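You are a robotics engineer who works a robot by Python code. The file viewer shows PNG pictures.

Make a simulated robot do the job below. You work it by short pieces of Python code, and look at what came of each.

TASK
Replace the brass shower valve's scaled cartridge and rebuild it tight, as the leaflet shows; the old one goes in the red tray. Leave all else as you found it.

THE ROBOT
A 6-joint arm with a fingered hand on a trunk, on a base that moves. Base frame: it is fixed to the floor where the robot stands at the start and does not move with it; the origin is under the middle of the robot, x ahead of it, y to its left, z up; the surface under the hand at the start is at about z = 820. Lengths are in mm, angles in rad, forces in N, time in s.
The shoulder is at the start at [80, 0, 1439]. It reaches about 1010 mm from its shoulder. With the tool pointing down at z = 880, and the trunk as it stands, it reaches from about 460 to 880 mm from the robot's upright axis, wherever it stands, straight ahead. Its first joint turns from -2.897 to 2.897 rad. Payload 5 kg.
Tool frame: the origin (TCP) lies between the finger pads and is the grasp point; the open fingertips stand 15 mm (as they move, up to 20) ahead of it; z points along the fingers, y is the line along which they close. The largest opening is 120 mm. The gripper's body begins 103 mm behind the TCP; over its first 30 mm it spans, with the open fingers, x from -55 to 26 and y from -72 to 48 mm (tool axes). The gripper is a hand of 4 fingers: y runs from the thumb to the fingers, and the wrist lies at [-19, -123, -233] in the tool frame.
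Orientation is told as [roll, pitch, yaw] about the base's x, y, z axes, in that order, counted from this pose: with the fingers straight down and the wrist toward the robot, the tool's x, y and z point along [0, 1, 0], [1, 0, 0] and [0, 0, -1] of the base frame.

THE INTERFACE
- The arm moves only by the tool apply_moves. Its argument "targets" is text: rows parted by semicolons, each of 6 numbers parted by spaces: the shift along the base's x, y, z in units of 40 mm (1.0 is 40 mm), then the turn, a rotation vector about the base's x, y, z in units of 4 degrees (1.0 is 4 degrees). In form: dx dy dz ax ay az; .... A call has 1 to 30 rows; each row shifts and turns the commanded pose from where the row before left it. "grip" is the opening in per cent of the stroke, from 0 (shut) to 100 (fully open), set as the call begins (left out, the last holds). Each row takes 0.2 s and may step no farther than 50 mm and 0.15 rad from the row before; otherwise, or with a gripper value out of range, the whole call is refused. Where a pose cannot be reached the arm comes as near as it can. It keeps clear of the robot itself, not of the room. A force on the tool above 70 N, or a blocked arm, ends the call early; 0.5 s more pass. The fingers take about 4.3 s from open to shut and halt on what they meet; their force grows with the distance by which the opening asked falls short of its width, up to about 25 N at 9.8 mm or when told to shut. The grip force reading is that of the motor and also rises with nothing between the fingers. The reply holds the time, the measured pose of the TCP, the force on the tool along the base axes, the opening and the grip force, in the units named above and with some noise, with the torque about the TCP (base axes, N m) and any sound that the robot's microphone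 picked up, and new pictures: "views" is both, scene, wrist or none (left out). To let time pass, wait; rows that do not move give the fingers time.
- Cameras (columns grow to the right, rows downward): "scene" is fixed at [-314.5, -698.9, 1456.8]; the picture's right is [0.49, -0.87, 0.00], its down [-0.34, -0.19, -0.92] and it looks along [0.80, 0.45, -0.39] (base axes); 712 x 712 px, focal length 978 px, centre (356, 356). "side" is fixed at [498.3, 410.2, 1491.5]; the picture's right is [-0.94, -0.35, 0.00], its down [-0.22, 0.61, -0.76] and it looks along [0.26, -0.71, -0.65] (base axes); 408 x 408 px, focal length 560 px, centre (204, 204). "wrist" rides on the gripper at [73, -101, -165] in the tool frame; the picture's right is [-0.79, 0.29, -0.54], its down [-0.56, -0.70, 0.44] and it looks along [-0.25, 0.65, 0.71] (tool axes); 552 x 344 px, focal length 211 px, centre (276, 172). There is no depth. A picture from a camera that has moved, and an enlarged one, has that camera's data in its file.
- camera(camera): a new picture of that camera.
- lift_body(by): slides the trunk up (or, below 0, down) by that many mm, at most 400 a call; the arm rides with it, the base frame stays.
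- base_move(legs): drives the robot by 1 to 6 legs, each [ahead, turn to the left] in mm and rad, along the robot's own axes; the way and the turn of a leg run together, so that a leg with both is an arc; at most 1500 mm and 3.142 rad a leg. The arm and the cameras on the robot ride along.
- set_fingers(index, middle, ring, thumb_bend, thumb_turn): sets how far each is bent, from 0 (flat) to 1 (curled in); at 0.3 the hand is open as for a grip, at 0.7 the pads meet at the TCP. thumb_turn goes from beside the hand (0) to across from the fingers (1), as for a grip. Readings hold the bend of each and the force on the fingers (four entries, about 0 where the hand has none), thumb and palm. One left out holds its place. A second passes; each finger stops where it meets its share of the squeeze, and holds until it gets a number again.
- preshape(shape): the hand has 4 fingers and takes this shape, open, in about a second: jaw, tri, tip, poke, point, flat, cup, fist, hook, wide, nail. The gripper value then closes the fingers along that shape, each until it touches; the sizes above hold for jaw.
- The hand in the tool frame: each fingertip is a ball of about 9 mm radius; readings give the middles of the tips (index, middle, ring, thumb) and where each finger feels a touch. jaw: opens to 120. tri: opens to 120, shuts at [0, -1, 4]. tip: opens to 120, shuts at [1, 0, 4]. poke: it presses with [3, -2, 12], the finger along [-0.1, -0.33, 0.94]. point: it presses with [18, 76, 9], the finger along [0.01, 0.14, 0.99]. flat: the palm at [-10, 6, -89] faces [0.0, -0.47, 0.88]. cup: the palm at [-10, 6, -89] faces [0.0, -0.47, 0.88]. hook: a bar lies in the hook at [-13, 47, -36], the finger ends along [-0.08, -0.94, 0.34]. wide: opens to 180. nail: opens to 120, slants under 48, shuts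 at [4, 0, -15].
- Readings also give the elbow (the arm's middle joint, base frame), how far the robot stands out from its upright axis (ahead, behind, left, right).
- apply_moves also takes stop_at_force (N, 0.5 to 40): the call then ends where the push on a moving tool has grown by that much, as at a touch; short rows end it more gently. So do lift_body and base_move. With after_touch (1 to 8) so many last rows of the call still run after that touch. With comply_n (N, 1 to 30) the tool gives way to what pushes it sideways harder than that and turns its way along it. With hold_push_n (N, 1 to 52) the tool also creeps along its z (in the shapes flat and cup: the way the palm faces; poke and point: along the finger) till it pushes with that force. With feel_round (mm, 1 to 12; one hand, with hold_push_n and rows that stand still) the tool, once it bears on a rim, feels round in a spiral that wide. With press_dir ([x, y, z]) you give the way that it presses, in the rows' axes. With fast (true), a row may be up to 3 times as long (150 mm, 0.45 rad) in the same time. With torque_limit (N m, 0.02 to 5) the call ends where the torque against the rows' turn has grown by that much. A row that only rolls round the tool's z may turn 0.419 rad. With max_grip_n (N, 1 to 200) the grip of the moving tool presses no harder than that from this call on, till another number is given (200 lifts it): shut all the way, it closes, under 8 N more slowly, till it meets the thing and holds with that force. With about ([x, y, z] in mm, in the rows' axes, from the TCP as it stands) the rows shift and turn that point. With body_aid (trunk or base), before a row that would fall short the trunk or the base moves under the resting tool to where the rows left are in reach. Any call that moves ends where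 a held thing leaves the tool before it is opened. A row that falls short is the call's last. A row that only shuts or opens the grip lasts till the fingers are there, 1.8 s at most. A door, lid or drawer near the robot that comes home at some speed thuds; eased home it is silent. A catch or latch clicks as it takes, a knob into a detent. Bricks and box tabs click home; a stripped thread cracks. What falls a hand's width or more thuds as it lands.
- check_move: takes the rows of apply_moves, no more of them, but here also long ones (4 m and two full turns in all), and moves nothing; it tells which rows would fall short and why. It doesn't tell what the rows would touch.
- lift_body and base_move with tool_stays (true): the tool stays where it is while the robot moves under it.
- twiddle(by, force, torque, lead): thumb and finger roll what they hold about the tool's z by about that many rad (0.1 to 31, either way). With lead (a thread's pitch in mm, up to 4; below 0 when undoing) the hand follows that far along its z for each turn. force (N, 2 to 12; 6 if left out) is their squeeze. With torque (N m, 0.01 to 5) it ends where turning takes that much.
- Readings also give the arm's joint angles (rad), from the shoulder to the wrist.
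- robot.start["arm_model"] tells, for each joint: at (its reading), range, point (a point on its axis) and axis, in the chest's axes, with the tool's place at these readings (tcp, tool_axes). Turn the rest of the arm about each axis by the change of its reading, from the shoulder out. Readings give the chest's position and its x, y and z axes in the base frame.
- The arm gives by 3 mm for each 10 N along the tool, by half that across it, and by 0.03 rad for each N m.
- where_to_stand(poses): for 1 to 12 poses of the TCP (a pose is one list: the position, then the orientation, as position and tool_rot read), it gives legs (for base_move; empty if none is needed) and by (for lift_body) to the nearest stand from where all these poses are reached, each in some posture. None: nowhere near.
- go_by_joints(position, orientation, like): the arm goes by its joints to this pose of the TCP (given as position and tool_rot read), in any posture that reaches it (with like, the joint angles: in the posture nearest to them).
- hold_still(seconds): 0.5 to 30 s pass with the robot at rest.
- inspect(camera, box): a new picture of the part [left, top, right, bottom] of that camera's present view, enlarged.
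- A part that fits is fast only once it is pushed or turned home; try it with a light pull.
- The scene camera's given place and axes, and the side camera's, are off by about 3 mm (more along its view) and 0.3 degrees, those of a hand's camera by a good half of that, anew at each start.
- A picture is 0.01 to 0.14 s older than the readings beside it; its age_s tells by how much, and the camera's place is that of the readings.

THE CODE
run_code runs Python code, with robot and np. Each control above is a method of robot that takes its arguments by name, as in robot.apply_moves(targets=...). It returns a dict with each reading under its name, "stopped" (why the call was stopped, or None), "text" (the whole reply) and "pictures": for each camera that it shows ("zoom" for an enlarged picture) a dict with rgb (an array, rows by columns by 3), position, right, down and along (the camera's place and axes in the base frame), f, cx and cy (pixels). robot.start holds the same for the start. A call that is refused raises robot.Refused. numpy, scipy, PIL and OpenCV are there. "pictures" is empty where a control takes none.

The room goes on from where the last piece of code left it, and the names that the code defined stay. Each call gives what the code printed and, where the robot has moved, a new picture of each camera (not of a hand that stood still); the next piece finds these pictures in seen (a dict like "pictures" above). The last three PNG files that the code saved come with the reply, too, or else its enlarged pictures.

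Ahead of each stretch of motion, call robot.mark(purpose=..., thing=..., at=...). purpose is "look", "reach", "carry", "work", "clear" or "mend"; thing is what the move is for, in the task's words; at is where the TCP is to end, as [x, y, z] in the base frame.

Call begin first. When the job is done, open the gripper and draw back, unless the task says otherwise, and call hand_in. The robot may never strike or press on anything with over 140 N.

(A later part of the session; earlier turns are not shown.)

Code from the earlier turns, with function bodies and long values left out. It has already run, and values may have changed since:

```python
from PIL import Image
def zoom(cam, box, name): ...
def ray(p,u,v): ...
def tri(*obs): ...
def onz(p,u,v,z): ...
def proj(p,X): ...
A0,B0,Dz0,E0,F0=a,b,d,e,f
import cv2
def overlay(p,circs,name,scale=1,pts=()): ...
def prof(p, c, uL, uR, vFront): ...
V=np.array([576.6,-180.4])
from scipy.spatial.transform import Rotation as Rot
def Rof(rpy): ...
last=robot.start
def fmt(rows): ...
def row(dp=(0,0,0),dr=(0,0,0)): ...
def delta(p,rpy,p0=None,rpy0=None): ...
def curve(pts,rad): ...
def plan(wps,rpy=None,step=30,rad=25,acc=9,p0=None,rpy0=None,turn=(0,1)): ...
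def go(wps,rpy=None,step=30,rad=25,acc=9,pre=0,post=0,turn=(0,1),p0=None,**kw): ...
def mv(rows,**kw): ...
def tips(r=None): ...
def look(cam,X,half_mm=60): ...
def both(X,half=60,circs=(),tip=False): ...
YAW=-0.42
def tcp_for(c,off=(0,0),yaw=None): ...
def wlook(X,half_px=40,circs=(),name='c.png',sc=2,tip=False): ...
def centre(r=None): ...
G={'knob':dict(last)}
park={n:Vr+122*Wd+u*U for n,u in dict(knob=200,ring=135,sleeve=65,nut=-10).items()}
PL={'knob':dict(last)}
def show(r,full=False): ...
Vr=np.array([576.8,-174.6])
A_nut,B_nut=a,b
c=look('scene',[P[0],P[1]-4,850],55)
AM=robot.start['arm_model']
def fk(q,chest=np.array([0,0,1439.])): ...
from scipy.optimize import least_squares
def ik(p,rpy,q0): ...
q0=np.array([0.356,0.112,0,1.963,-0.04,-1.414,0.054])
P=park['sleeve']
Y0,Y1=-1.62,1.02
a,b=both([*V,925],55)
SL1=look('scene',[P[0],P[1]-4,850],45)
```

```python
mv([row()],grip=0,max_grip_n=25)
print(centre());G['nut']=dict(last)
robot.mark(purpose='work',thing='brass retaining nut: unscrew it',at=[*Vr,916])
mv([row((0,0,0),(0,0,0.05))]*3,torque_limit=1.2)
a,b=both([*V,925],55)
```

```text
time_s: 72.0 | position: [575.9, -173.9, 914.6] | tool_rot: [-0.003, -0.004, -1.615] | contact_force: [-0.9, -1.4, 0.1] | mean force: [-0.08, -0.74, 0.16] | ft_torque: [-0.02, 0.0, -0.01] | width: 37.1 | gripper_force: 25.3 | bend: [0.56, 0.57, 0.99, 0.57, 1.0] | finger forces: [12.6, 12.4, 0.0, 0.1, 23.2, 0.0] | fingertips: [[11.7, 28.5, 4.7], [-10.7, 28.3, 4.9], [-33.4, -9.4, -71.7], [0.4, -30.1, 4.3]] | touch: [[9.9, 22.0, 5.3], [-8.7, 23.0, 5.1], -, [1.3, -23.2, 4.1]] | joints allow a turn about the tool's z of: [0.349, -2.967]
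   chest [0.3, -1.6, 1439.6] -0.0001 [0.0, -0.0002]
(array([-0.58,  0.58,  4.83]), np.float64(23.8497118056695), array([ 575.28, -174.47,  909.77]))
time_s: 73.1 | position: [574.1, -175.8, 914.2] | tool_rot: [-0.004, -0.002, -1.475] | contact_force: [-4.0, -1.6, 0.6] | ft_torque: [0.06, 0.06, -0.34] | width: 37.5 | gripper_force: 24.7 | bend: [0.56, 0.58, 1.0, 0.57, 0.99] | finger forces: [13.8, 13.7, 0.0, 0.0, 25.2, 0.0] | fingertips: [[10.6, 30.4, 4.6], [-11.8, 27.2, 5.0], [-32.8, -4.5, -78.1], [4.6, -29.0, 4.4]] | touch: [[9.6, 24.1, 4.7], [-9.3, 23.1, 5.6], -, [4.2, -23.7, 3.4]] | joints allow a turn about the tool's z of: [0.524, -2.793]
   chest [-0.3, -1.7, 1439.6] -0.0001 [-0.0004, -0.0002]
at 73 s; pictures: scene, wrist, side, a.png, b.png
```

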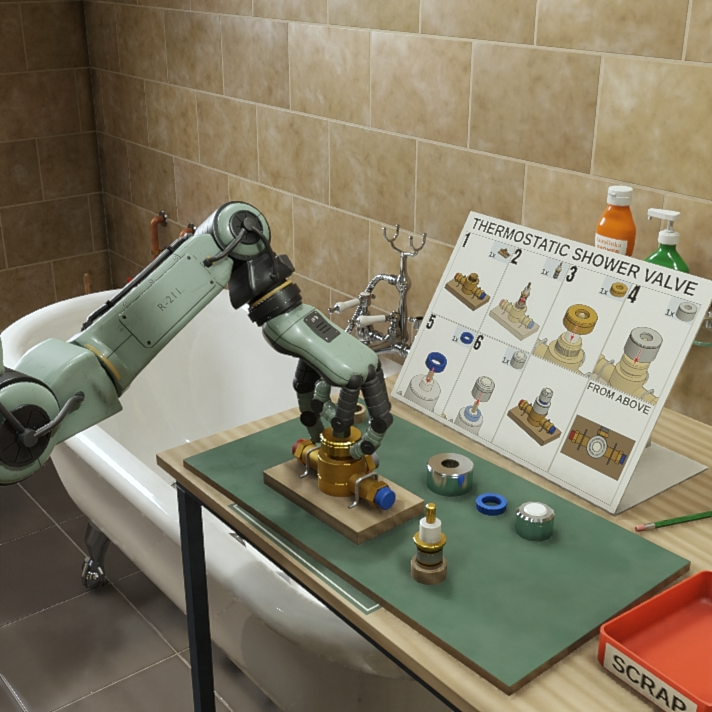

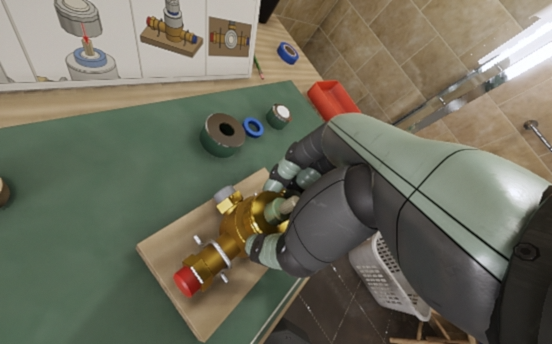

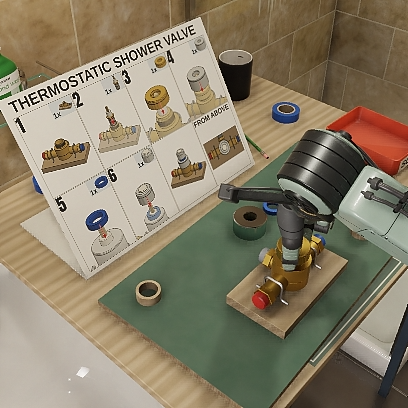

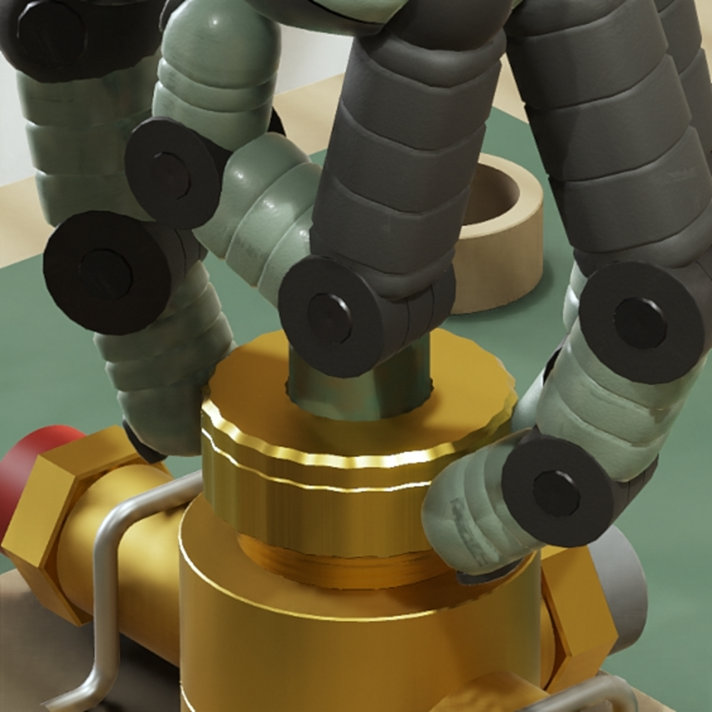

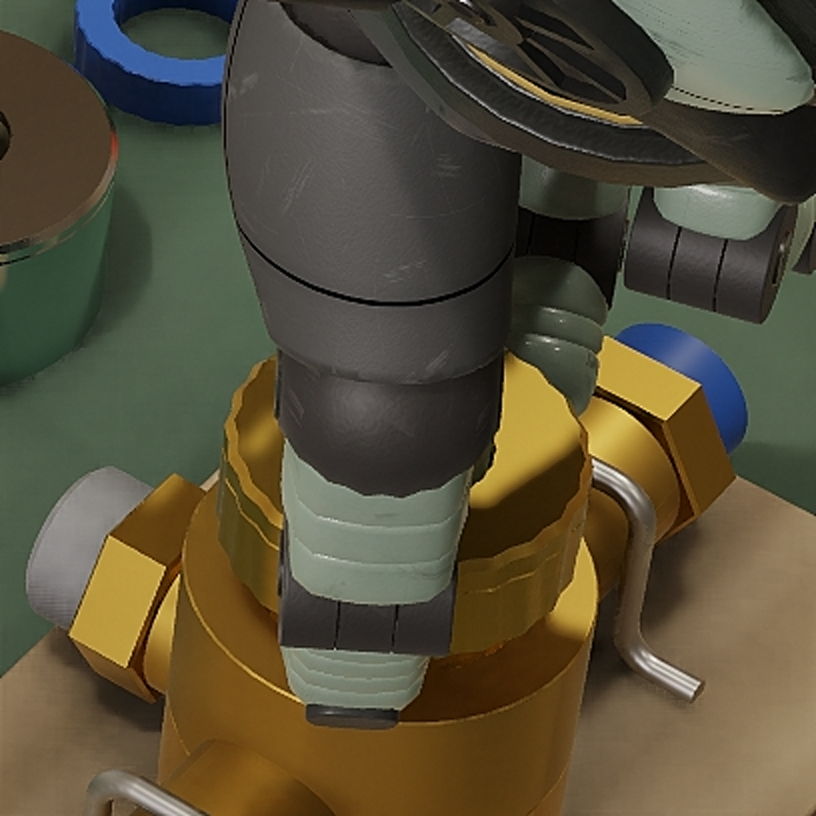

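```python
mv([row((0,0,0),(0,0,0.06))]*5,torque_limit=1.0)
a,b=both([*V,925],55)
```

```text
time_s: 74.6 | position: [577.6, -174.6, 913.3] | tool_rot: [0.001, -0.005, -1.168] | contact_force: [2.0, -2.1, -0.2] | ft_torque: [-0.15, -0.02, -0.07] | width: 37.5 | gripper_force: 24.4 | bend: [0.57, 0.56, 1.0, 0.58, 1.0] | finger forces: [11.8, 15.1, 0.0, 0.0, 23.6, 0.1] | fingertips: [[12.0, 27.4, 5.4], [-10.5, 29.0, 4.7], [-32.8, -4.5, -78.1], [-3.7, -30.2, 3.4]] | touch: [[8.6, 22.7, 5.4], [-8.9, 23.4, 4.4], -, [-2.4, -24.6, 2.8]] | joints allow a turn about the tool's z of: [0.698, -2.618]
   chest [0.5, -0.1, 1439.8] 0.0002 [0.0004, -0.0003]
at 75 s; pictures: scene, wrist, side, a.png, b.png
```

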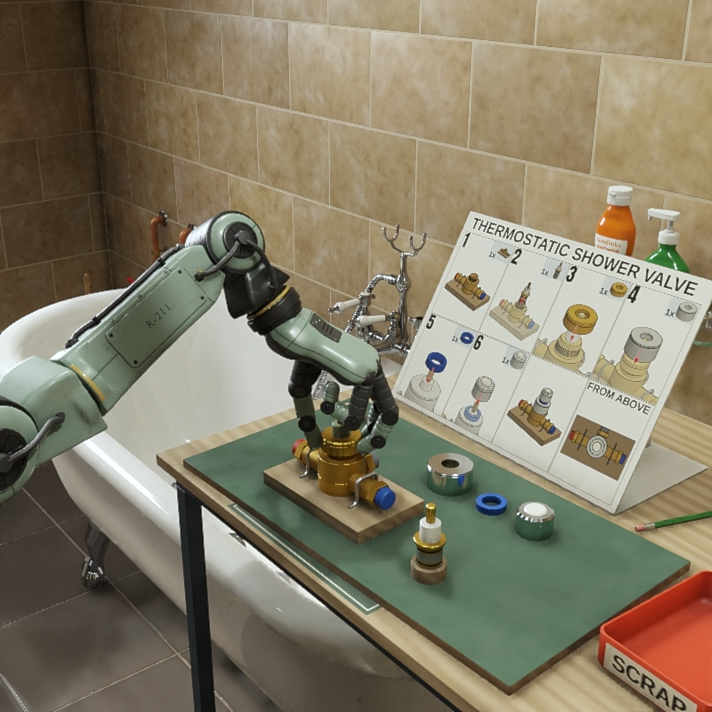

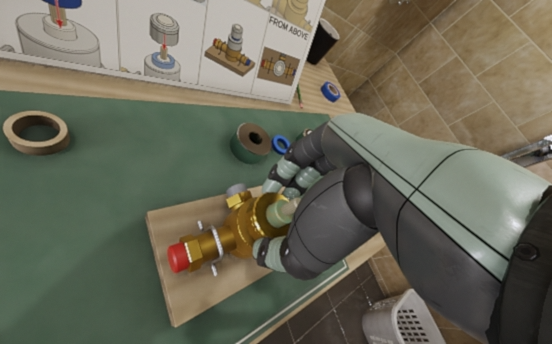

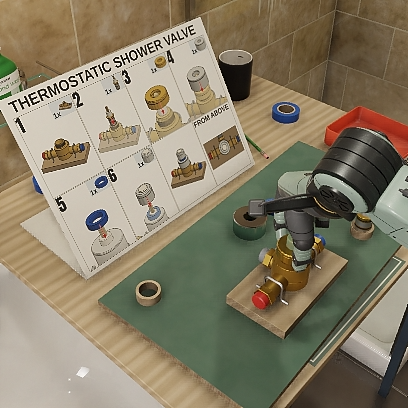

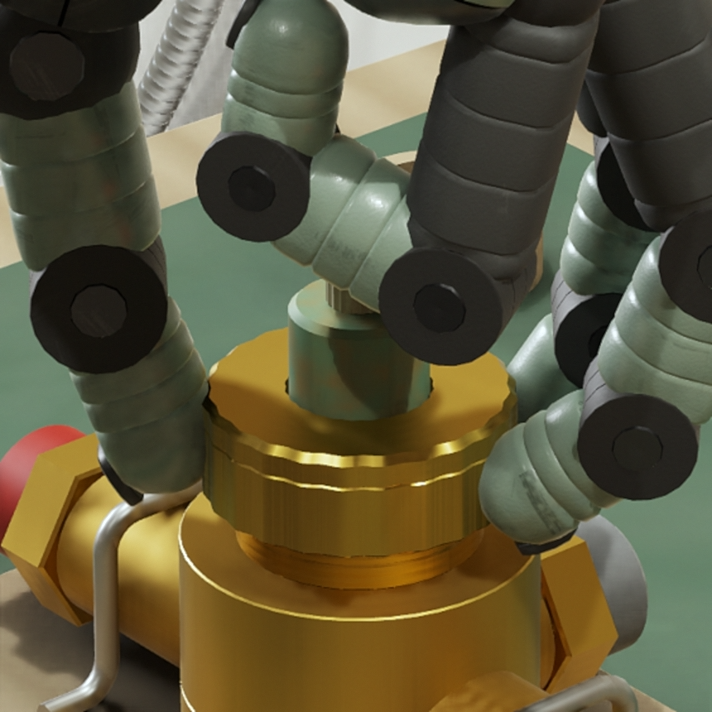

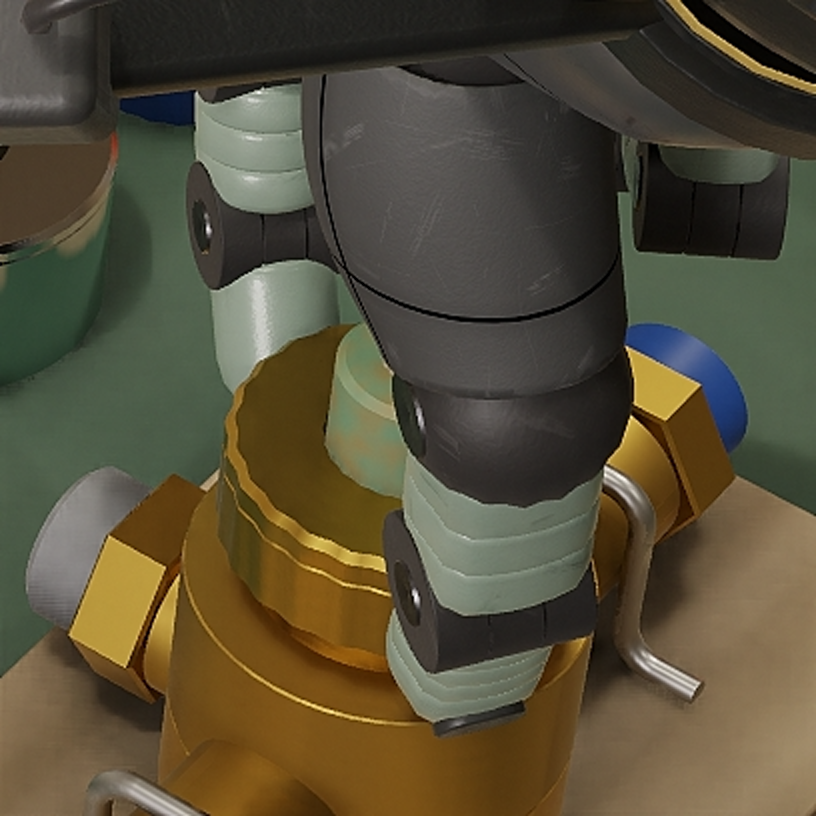

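```python
def turn_rows(ang,dz=0,mx=0.147,dxy=(0,0)):
    n=int(np.ceil(abs(ang)/mx+1));w=np.ones(n);w[0]=w[-1]=0.5;w/=w.sum()
    return [row(np.r_[dxy,dz]*k,(0,0,ang*k)) for k in w]
mv(turn_rows(Y1-last['tool_rot'][2],2.0),max_grip_n=14,torque_limit=0.8)
print(last['joint angles'])
a,b=both([*V,925],45)
```

```text
time_s: 78.2 | position: [577.7, -174.8, 914.8] | tool_rot: [-0.006, -0.002, 1.027] | contact_force: [1.4, -3.4, -3.5] | ft_torque: [-0.07, 0.0, -0.08] | width: 38.5 | gripper_force: 14.5 | bend: [0.57, 0.57, 1.0, 0.56, 1.0] | finger forces: [7.3, 7.3, 0.0, 0.0, 15.1, 0.1] | fingertips: [[10.5, 27.5, 5.5], [-11.4, 28.4, 4.9], [-32.8, -4.5, -78.1], [-0.6, -32.5, 3.9]] | touch: [[8.6, 21.8, 4.6], [-8.6, 22.6, 4.7], -, [1.2, -24.3, 3.8]] | joints allow a turn about the tool's z of: [2.967, -0.349]
   chest [0.7, -0.5, 1439.7] 0.0 [0.0006, -0.0006]
[0.574, 0.412, 0.0, 1.47, 0.677, -1.833, -1.403]
at 78 s; pictures: scene, wrist, side, a.png, b.png
```

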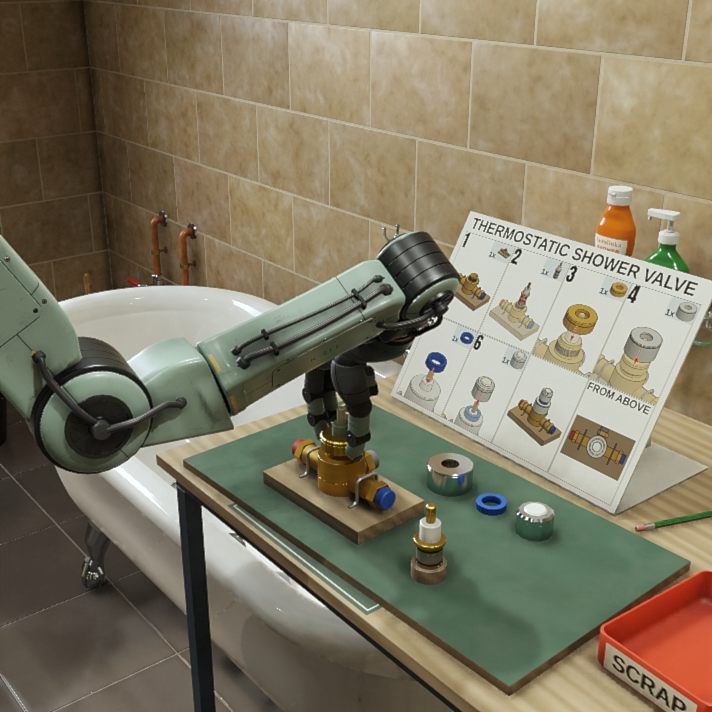

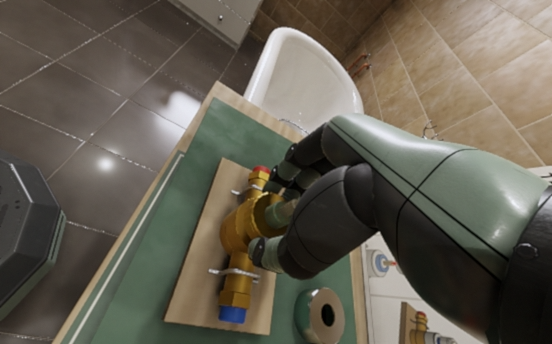

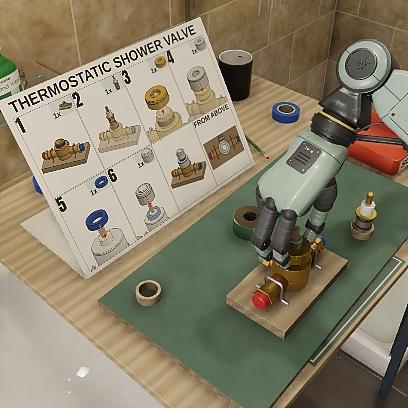

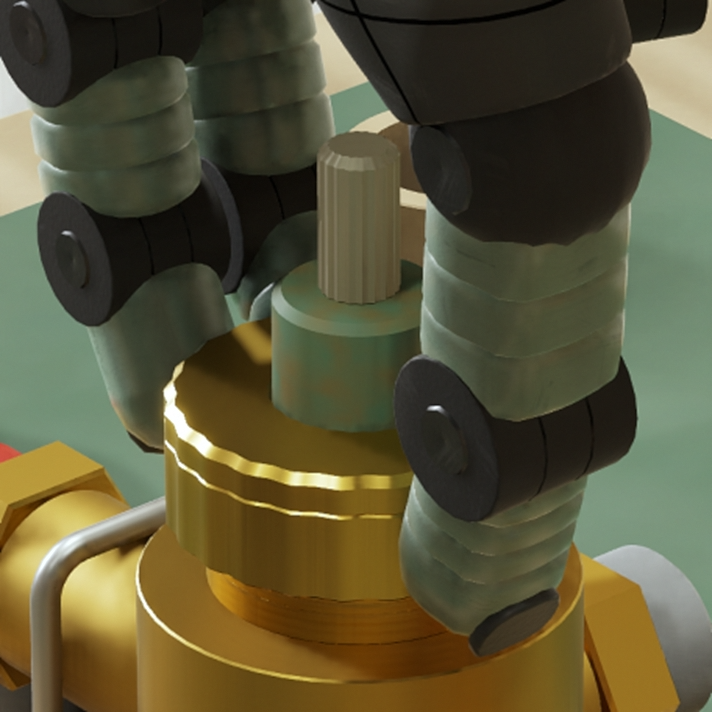

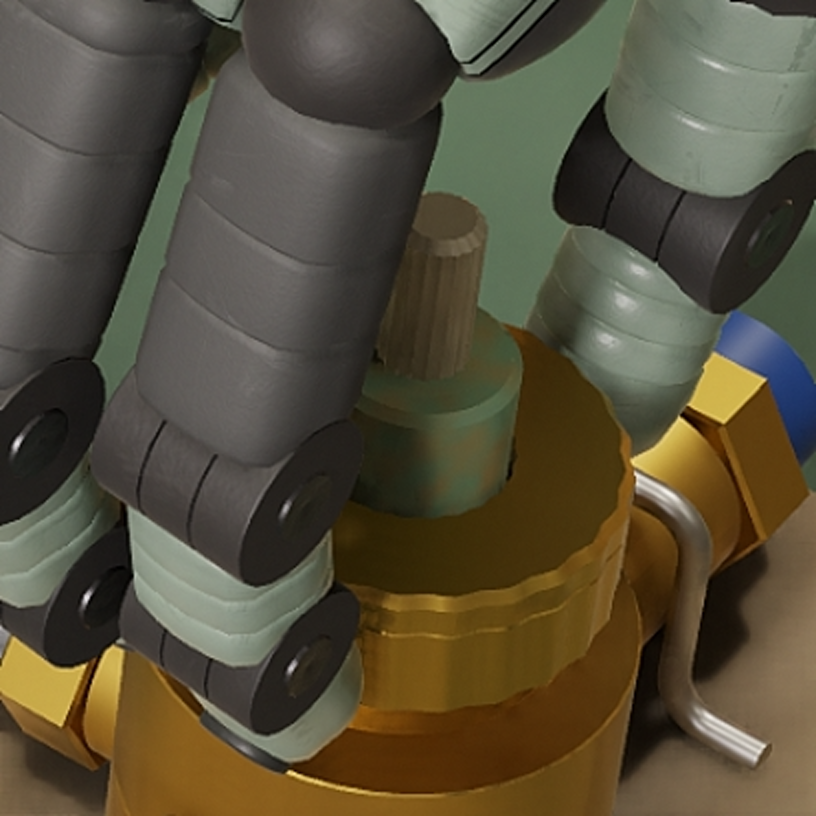

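```python
nut_turned=2.6
def undo_stroke():
    global nut_turned
    zg=914.8+nut_turned*1.5/(2*np.pi)
    dxy=0.6*(Vr-np.array(last['position'][:2]))
    rows=[row()]+[row(np.r_[dxy,zg-last['position'][2]-0.8],(0,0,-0.1))]+turn_rows(Y0-last['tool_rot'][2]+0.1,0,0.28)
    mv(rows,grip=50)
    if last['stopped']: return
    mv([row()]+turn_rows(Y1-last['tool_rot'][2],2.0),grip=0,max_grip_n=14,torque_limit=0.8)
    nut_turned+=Y1-Y0
undo_stroke()
a,b=both([*V,925],45)
```

```text
time_s: 82.6 | position: [575.7, -174.9, 914.5] | tool_rot: [0.004, -0.002, -1.627] | contact_force: [0.0, -0.9, 0.0] | ft_torque: [-0.03, 0.05, -0.03] | width: 60.3 | gripper_force: 0.1 | bend: [0.5, 0.5, 0.95, 0.49, 1.0] | finger forces: [0.0, 0.0, 0.1, 0.0, 0.1, 0.0] | fingertips: [[10.7, 38.9, 4.6], [-12.5, 39.4, 4.6], [-33.2, -8.6, -66.6], [-0.1, -41.0, 3.8]] | joints allow a turn about the tool's z of: [0.349, -2.967]
   chest [0.4, 0.2, 1439.8] 0.0 [0.0004, 0.0]
time_s: 88.1 | position: [578.5, -176.0, 917.2] | tool_rot: [-0.003, 0.001, 1.023] | contact_force: [3.1, -1.7, -2.9] | ft_torque: [-0.07, 0.02, 0.0] | width: 38.4 | gripper_force: 14.7 | bend: [0.57, 0.57, 1.0, 0.56, 1.0] | finger forces: [6.2, 6.9, 0.0, 0.0, 13.3, 0.1] | fingertips: [[12.4, 28.9, 5.2], [-11.3, 27.6, 5.3], [-32.7, -5.4, -78.2], [1.0, -31.5, 3.4]] | touch: [[9.3, 23.0, 5.8], [-8.5, 21.4, 5.0], -, [1.2, -25.4, 4.2]] | joints allow a turn about the tool's z of: [2.967, -0.349]
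   chest [0.9, -0.5, 1439.7] 0.0 [0.0007, -0.0006]
at 88 s; pictures: scene, wrist, side, a.png, b.png
```

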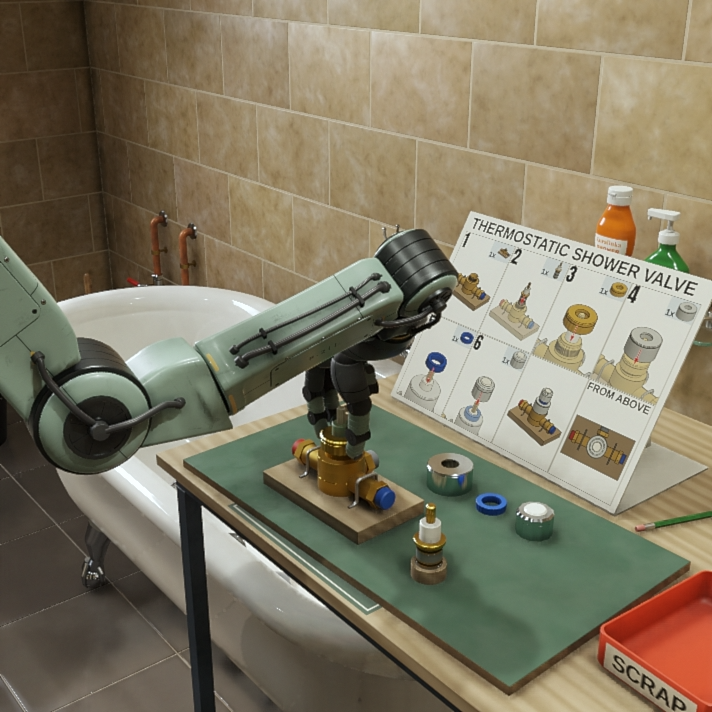

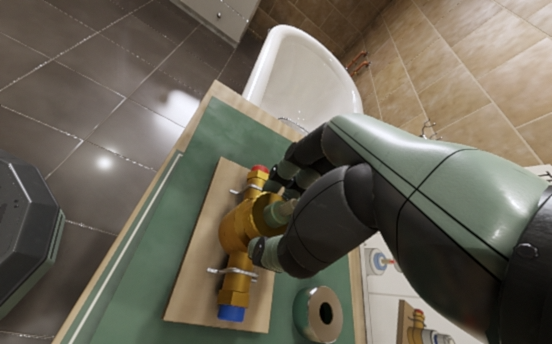

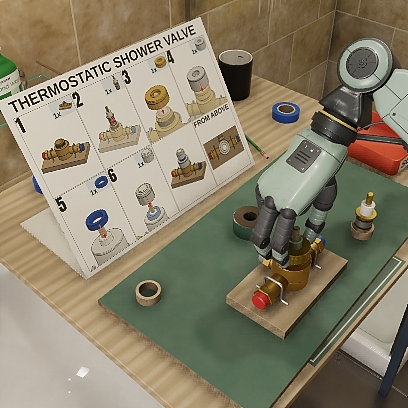

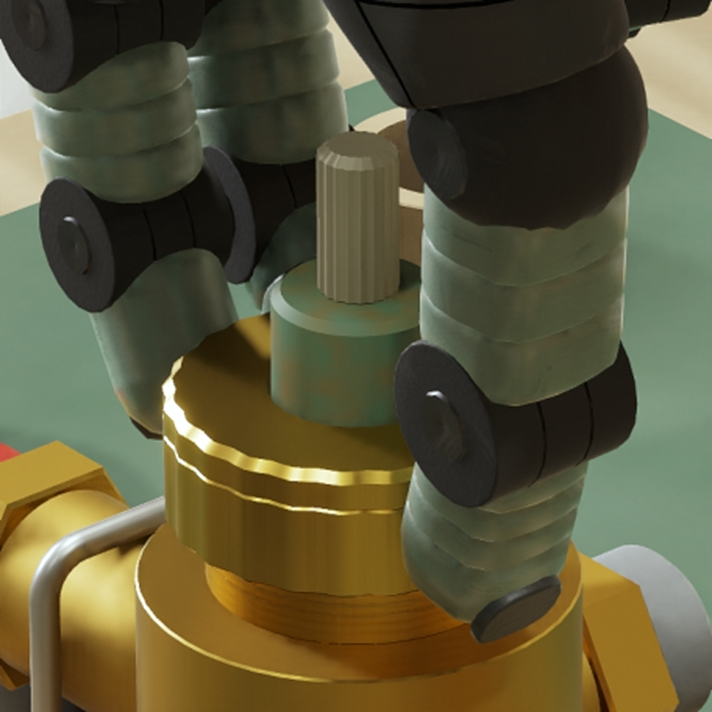

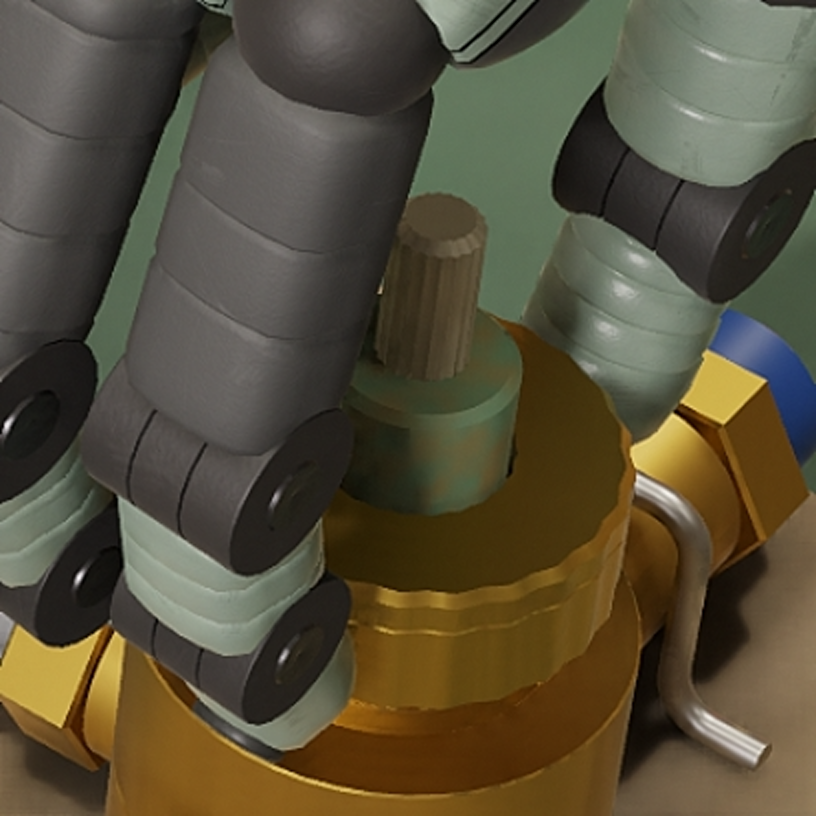

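```python
def board_shift():
    p=robot.inspect(camera='scene',box=[275,385,415,525])['pictures']['zoom'];q=robot.inspect(camera='side',box=[235,205,345,315])['pictures']['zoom'];out=[]
    for ref,cur,(x0,y0,x1,y1),s in ((A0,p,(490,505,625,645),4.2),(A0,p,(80,285,150,400),4.2),(Dz0,q,(55,320,140,395),2.5)):
        f=lambda im:cv2.GaussianBlur((im[...,0].astype(np.float32)-im[...,2])/(im.astype(np.float32).sum(2)+20),(0,0),1.2)
        m=12;r=cv2.matchTemplate(f(cur['rgb'])[y0-m:y1+m,x0-m:x1+m],f(ref['rgb'])[y0:y1,x0:x1],cv2.TM_CCOEFF_NORMED)
        r=cv2.resize(r,None,fx=9,fy=9,interpolation=cv2.INTER_CUBIC);j,i=np.unravel_index(r.argmax(),r.shape)
        out.append((round(((i-4)/9-m)/s,2),round(((j-4)/9-m)/s,2)))
    print('board shift mm',np.array(out).ravel())
board_shift()
undo_stroke()
board_shift()
a,b=both([*V,925],45)
```

```text
board shift mm [-0.11 -0.08 -0.19 -0.08 -0.18  0.22]
time_s: 93.2 | position: [574.0, -172.7, 916.0] | tool_rot: [0.0, 0.001, -1.62] | contact_force: [-0.9, -0.3, -0.9] | ft_torque: [0.01, 0.02, 0.03] | width: 59.7 | gripper_force: 0.1 | bend: [0.5, 0.5, 0.95, 0.51, 1.0] | finger forces: [0.1, 0.1, 0.0, 0.1, 0.0, 0.1] | fingertips: [[11.9, 39.0, 6.2], [-11.8, 38.8, 5.7], [-33.5, -8.7, -64.3], [0.4, -39.8, 3.8]] | joints allow a turn about the tool's z of: [0.349, -2.967]
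   chest [-0.3, -0.7, 1439.4] 0.0 [-0.0001, 0.0]
time_s: 98.8 | position: [577.3, -174.6, 916.3] | tool_rot: [-0.008, -0.002, 1.018] | contact_force: [5.9, -5.2, 0.0] | ft_torque: [-0.05, 0.03, -0.05] | width: 40.5 | gripper_force: 14.0 | bend: [0.56, 0.57, 1.0, 0.55, 1.0] | finger forces: [5.3, 7.3, 0.1, 0.0, 13.5, 0.0] | fingertips: [[12.3, 29.1, 4.9], [-11.0, 28.2, 4.7], [-33.4, -5.3, -78.2], [0.3, -32.0, 2.8]] | touch: [[8.8, 22.9, 5.2], [-8.9, 22.3, 5.0], -, [1.7, -24.8, 2.8]] | joints allow a turn about the tool's z of: [2.967, -0.349]
   chest [1.1, -0.7, 1438.2] 0.0001 [0.0008, -0.0006]
board shift mm [-0.32 -0.11 -0.37 -0.08 -0.18  0.31]
at 99 s; pictures: scene, wrist, side, a.png, b.png
```

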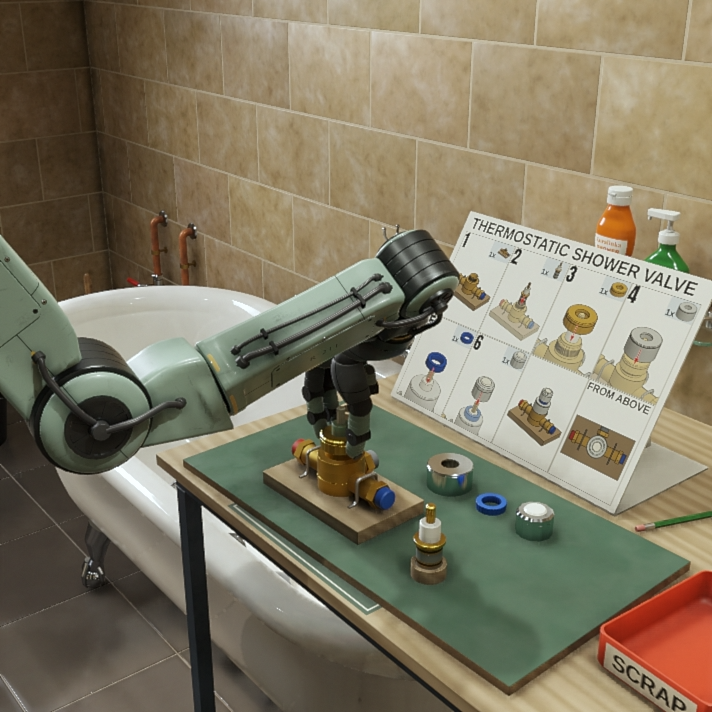

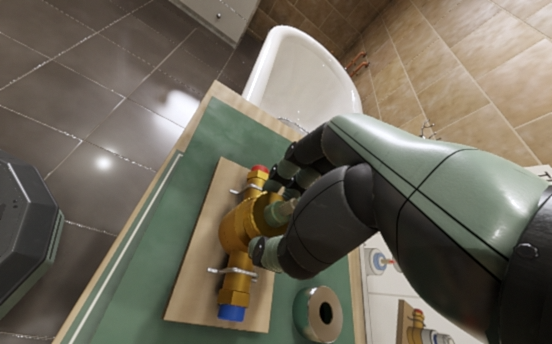

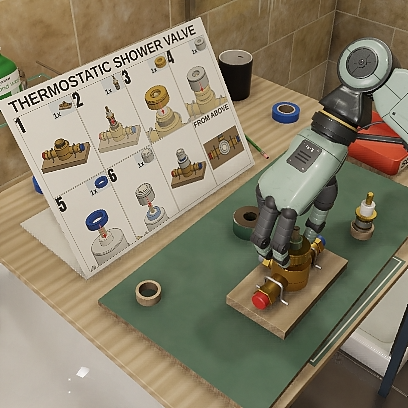

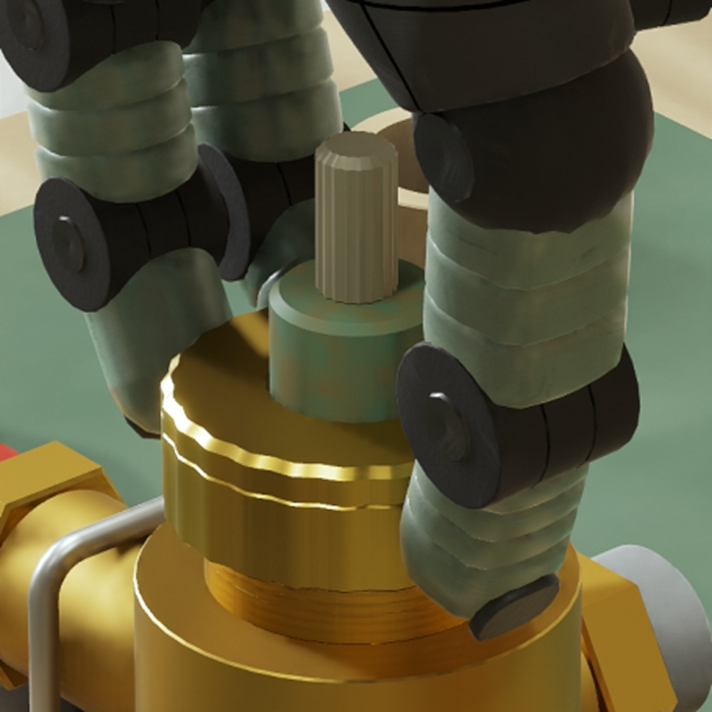

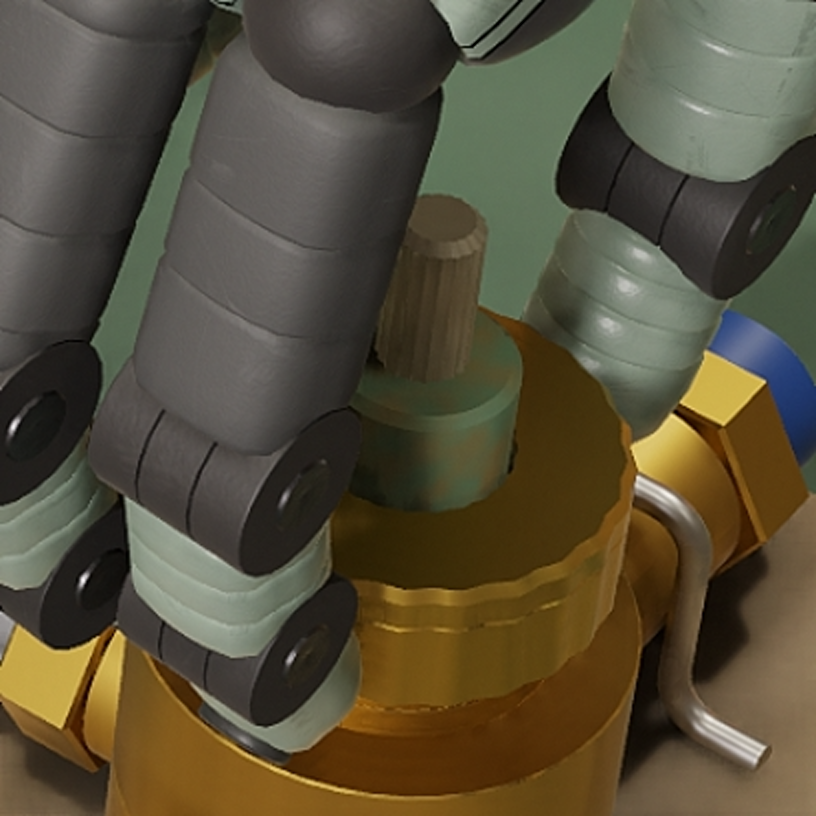

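```python
Vr=np.array([576.6,-174.3])
mv([row((1.0,-0.9,1.0)),row((0.9,-0.8,1.2)),row(),row()])
a,b=both([*V,925],45)
```

```text
time_s: 99.6 | position: [577.4, -176.9, 917.3] | tool_rot: [-0.003, -0.001, 1.019] | contact_force: [1.4, -2.2, -2.9] | mean force: [2.39, -2.68, -3.71] | ft_torque: [-0.03, -0.03, 0.01] | width: 40.0 | gripper_force: 14.4 | bend: [0.56, 0.57, 1.0, 0.55, 1.0] | finger forces: [5.8, 5.9, 0.1, 0.0, 13.0, 0.0] | fingertips: [[12.3, 29.1, 4.9], [-11.0, 28.2, 4.7], [-33.4, -5.3, -78.2], [0.3, -32.0, 2.8]] | touch: [[11.1, 22.7, 5.6], [-9.0, 22.4, 4.6], -, [1.3, -24.6, 2.8]] | joints allow a turn about the tool's z of: [2.967, -0.349]
   chest [1.0, -0.7, 1438.1] 0.0 [0.0008, -0.0006]
at 100 s; pictures: scene, wrist, side, a.png, b.png
```

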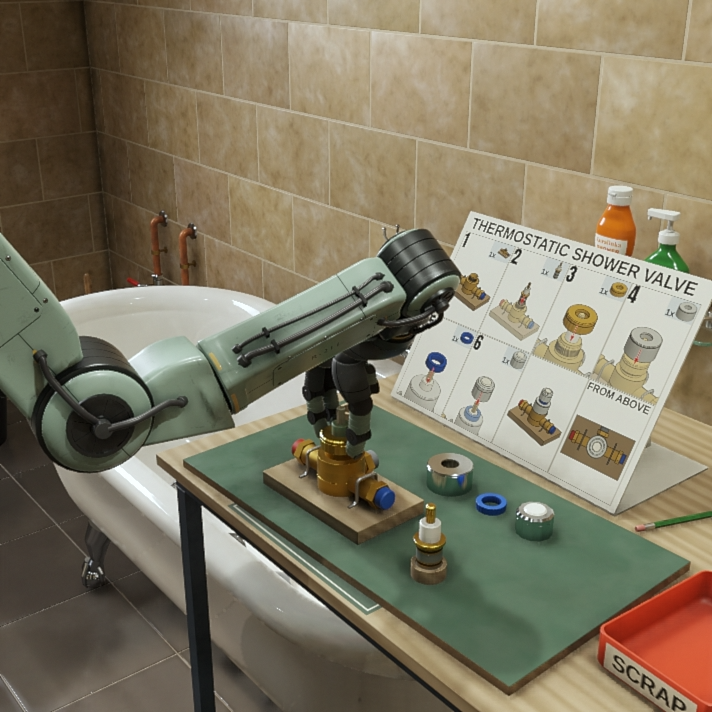

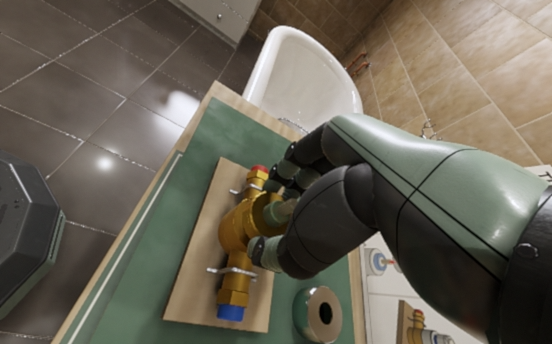

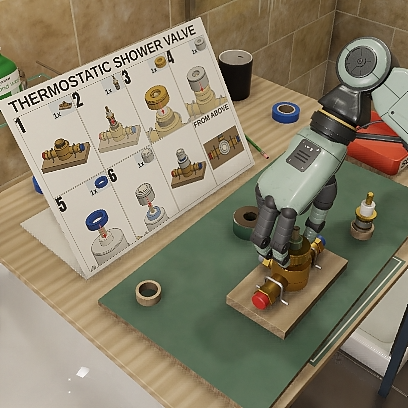

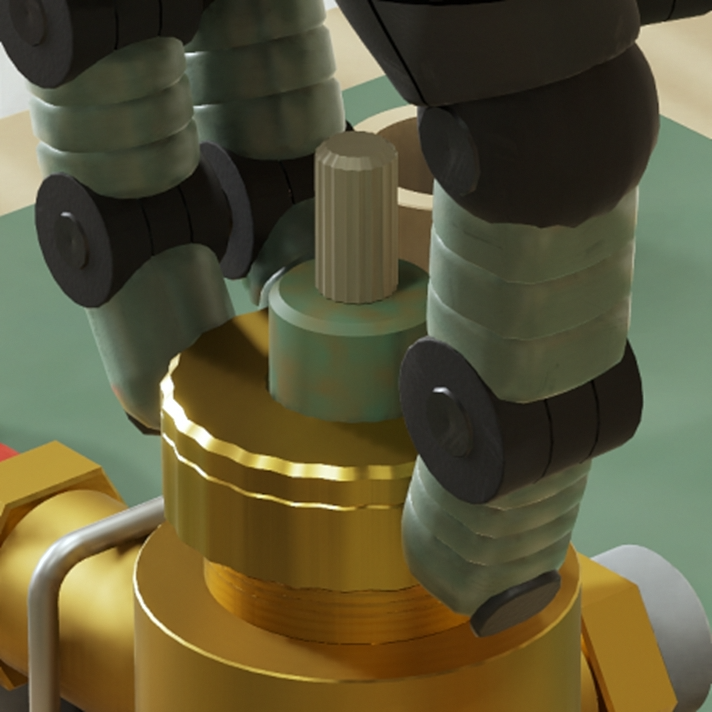

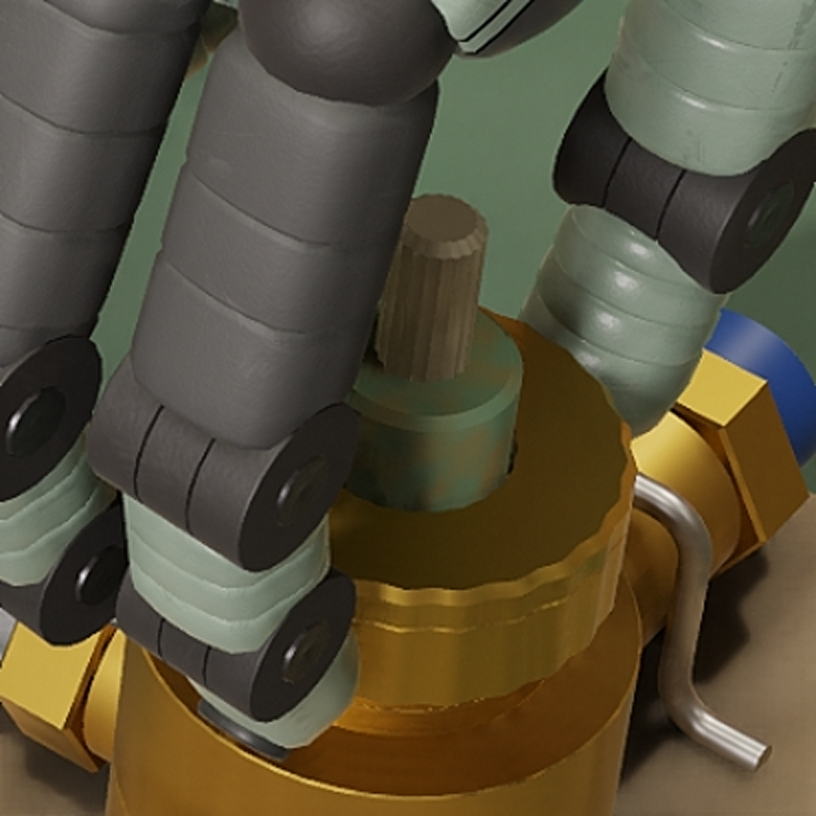

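```python
def undo_stroke(dxy=(0,0),pull=2.6):
    global nut_turned
    zg=914.8+nut_turned*1.5/(2*np.pi)
    rows=[row()]+[row(np.r_[dxy,zg-last['position'][2]+0.3*last['contact_force'][2]],(0,0,-0.1))]+turn_rows(Y0-last['tool_rot'][2]+0.1,0,0.28)
    mv(rows,grip=50)
    if last['stopped']: return
    mv([row()]+turn_rows(Y1-last['tool_rot'][2],pull),grip=0,max_grip_n=14,torque_limit=0.8)
    nut_turned+=Y1-Y0
undo_stroke((0.5,-0.3))
board_shift()
a,b=both([*V,925],45)
```

```text
time_s: 104.5 | position: [578.0, -175.1, 918.5] | tool_rot: [0.005, 0.001, -1.627] | contact_force: [-0.4, 0.5, 0.0] | ft_torque: [0.02, 0.0, -0.03] | width: 60.1 | gripper_force: 0.0 | bend: [0.5, 0.49, 0.95, 0.5, 1.0] | finger forces: [0.0, 0.0, 0.1, 0.1, 0.1, 0.0] | fingertips: [[11.2, 39.0, 4.8], [-10.8, 39.8, 4.6], [-33.3, -8.2, -66.2], [0.5, -40.7, 4.3]] | joints allow a turn about the tool's z of: [0.349, -2.967]
   chest [0.6, -0.0, 1438.1] 0.0 [0.0001, 0.0001]
time_s: 109.8 | position: [576.7, -176.6, 919.7] | tool_rot: [-0.001, -0.003, 1.026] | contact_force: [-2.2, 1.9, -2.4] | ft_torque: [-0.01, 0.01, -0.01] | width: 40.5 | gripper_force: 13.6 | bend: [0.57, 0.57, 1.0, 0.55, 1.0] | finger forces: [7.2, 6.2, 0.0, 0.0, 12.8, 0.0] | fingertips: [[12.5, 28.6, 5.0], [-11.9, 28.4, 5.3], [-34.7, -4.5, -78.3], [0.6, -32.2, 3.3]] | touch: [[8.7, 22.1, 5.3], [-8.0, 22.9, 4.9], -, [1.7, -25.3, 3.1]] | joints allow a turn about the tool's z of: [2.967, -0.349]
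   chest [1.1, -0.4, 1438.1] 0.0 [0.0004, -0.0002]
board shift mm [-0.32 -0.11 -0.4  -0.08 -0.18  0.4 ]
at 110 s; pictures: scene, wrist, side, a.png, b.png
```

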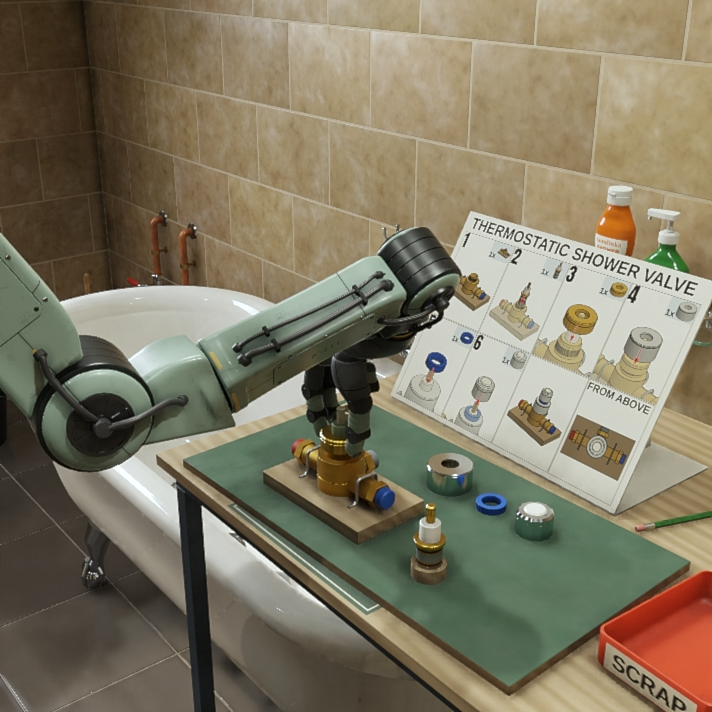

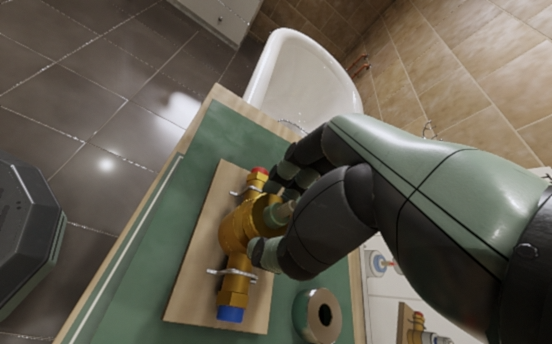

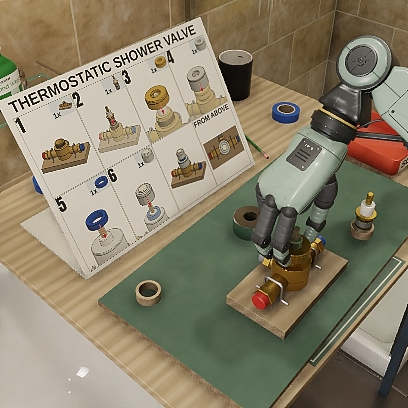

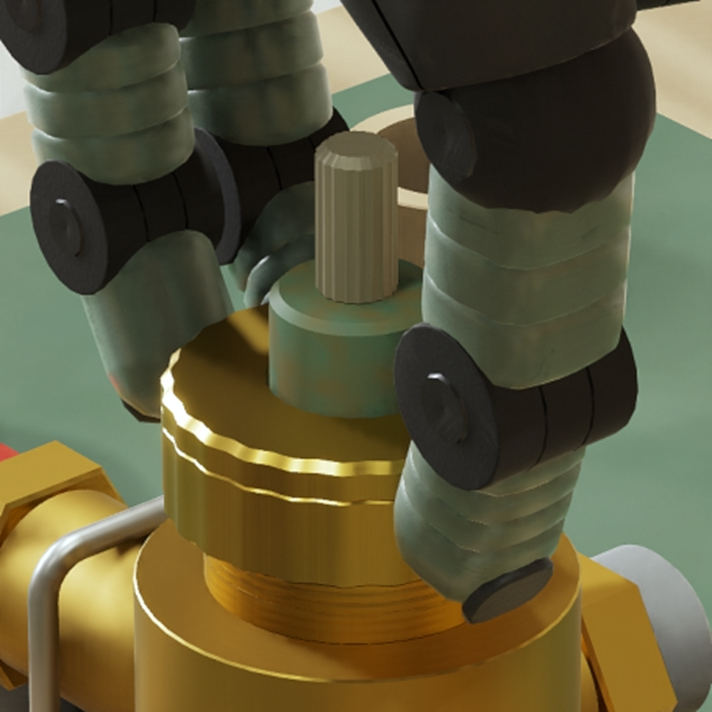

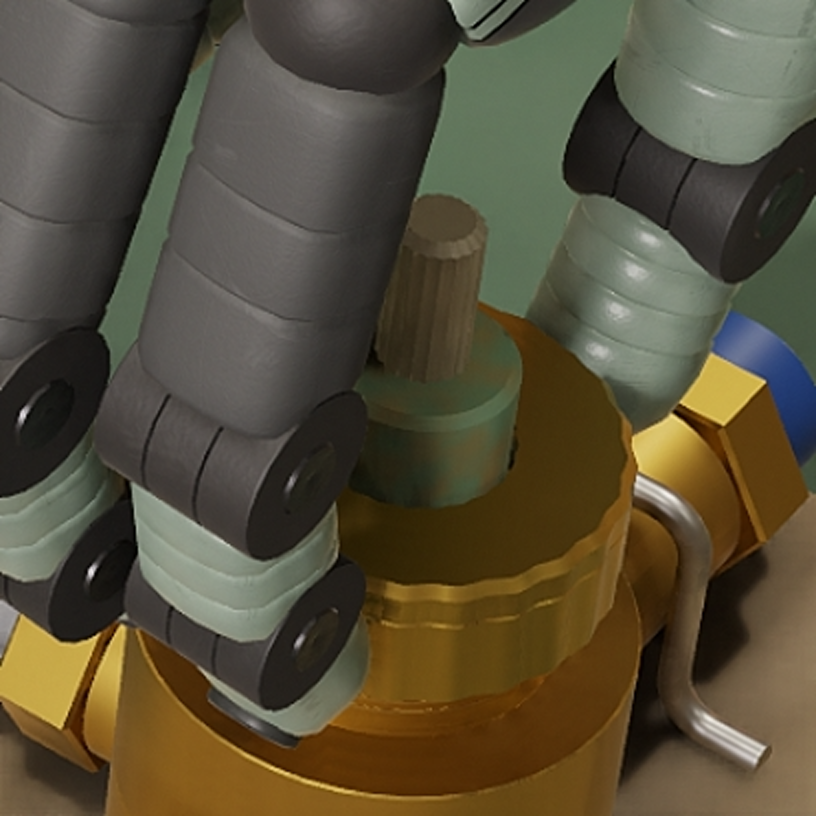

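```python
undo_stroke((-0.5,0.5))
board_shift()
a,b=both([*V,925],45)
```

```text
time_s: 113.8 | position: [577.2, -174.6, 917.6] | tool_rot: [-0.002, 0.0, -1.629] | contact_force: [0.1, 0.5, -0.5] | ft_torque: [-0.02, -0.01, 0.01] | width: 59.1 | gripper_force: 0.0 | bend: [0.5, 0.5, 0.95, 0.5, 1.0] | finger forces: [0.0, 0.0, 0.0, 0.0, 0.1, 0.0] | fingertips: [[11.8, 39.6, 5.1], [-10.6, 38.7, 4.3], [-32.6, -8.7, -65.8], [0.2, -39.1, 4.4]] | joints allow a turn about the tool's z of: [0.349, -2.967]
   chest [0.8, -0.3, 1438.1] 0.0 [0.0002, -0.0001]
time_s: 119.2 | position: [577.5, -175.5, 919.0] | tool_rot: [-0.005, -0.003, 1.028] | contact_force: [-1.8, 0.9, -0.1] | ft_torque: [0.01, -0.02, -0.06] | width: 39.0 | gripper_force: 14.0 | bend: [0.57, 0.57, 1.0, 0.55, 1.0] | finger forces: [7.9, 4.8, 0.0, 0.1, 13.6, 0.0] | fingertips: [[11.4, 27.6, 5.5], [-12.5, 28.1, 5.0], [-33.6, -6.4, -77.7], [1.3, -32.0, 3.4]] | touch: [[8.8, 22.1, 6.1], [-9.0, 22.6, 5.1], -, [1.0, -25.2, 3.0]] | joints allow a turn about the tool's z of: [2.967, -0.349]
   chest [1.0, -0.3, 1438.1] 0.0 [0.0003, -0.0002]
board shift mm [-0.32 -0.11 -0.4  -0.08 -0.18  0.4 ]
at 119 s; pictures: scene, wrist, side, a.png, b.png
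```

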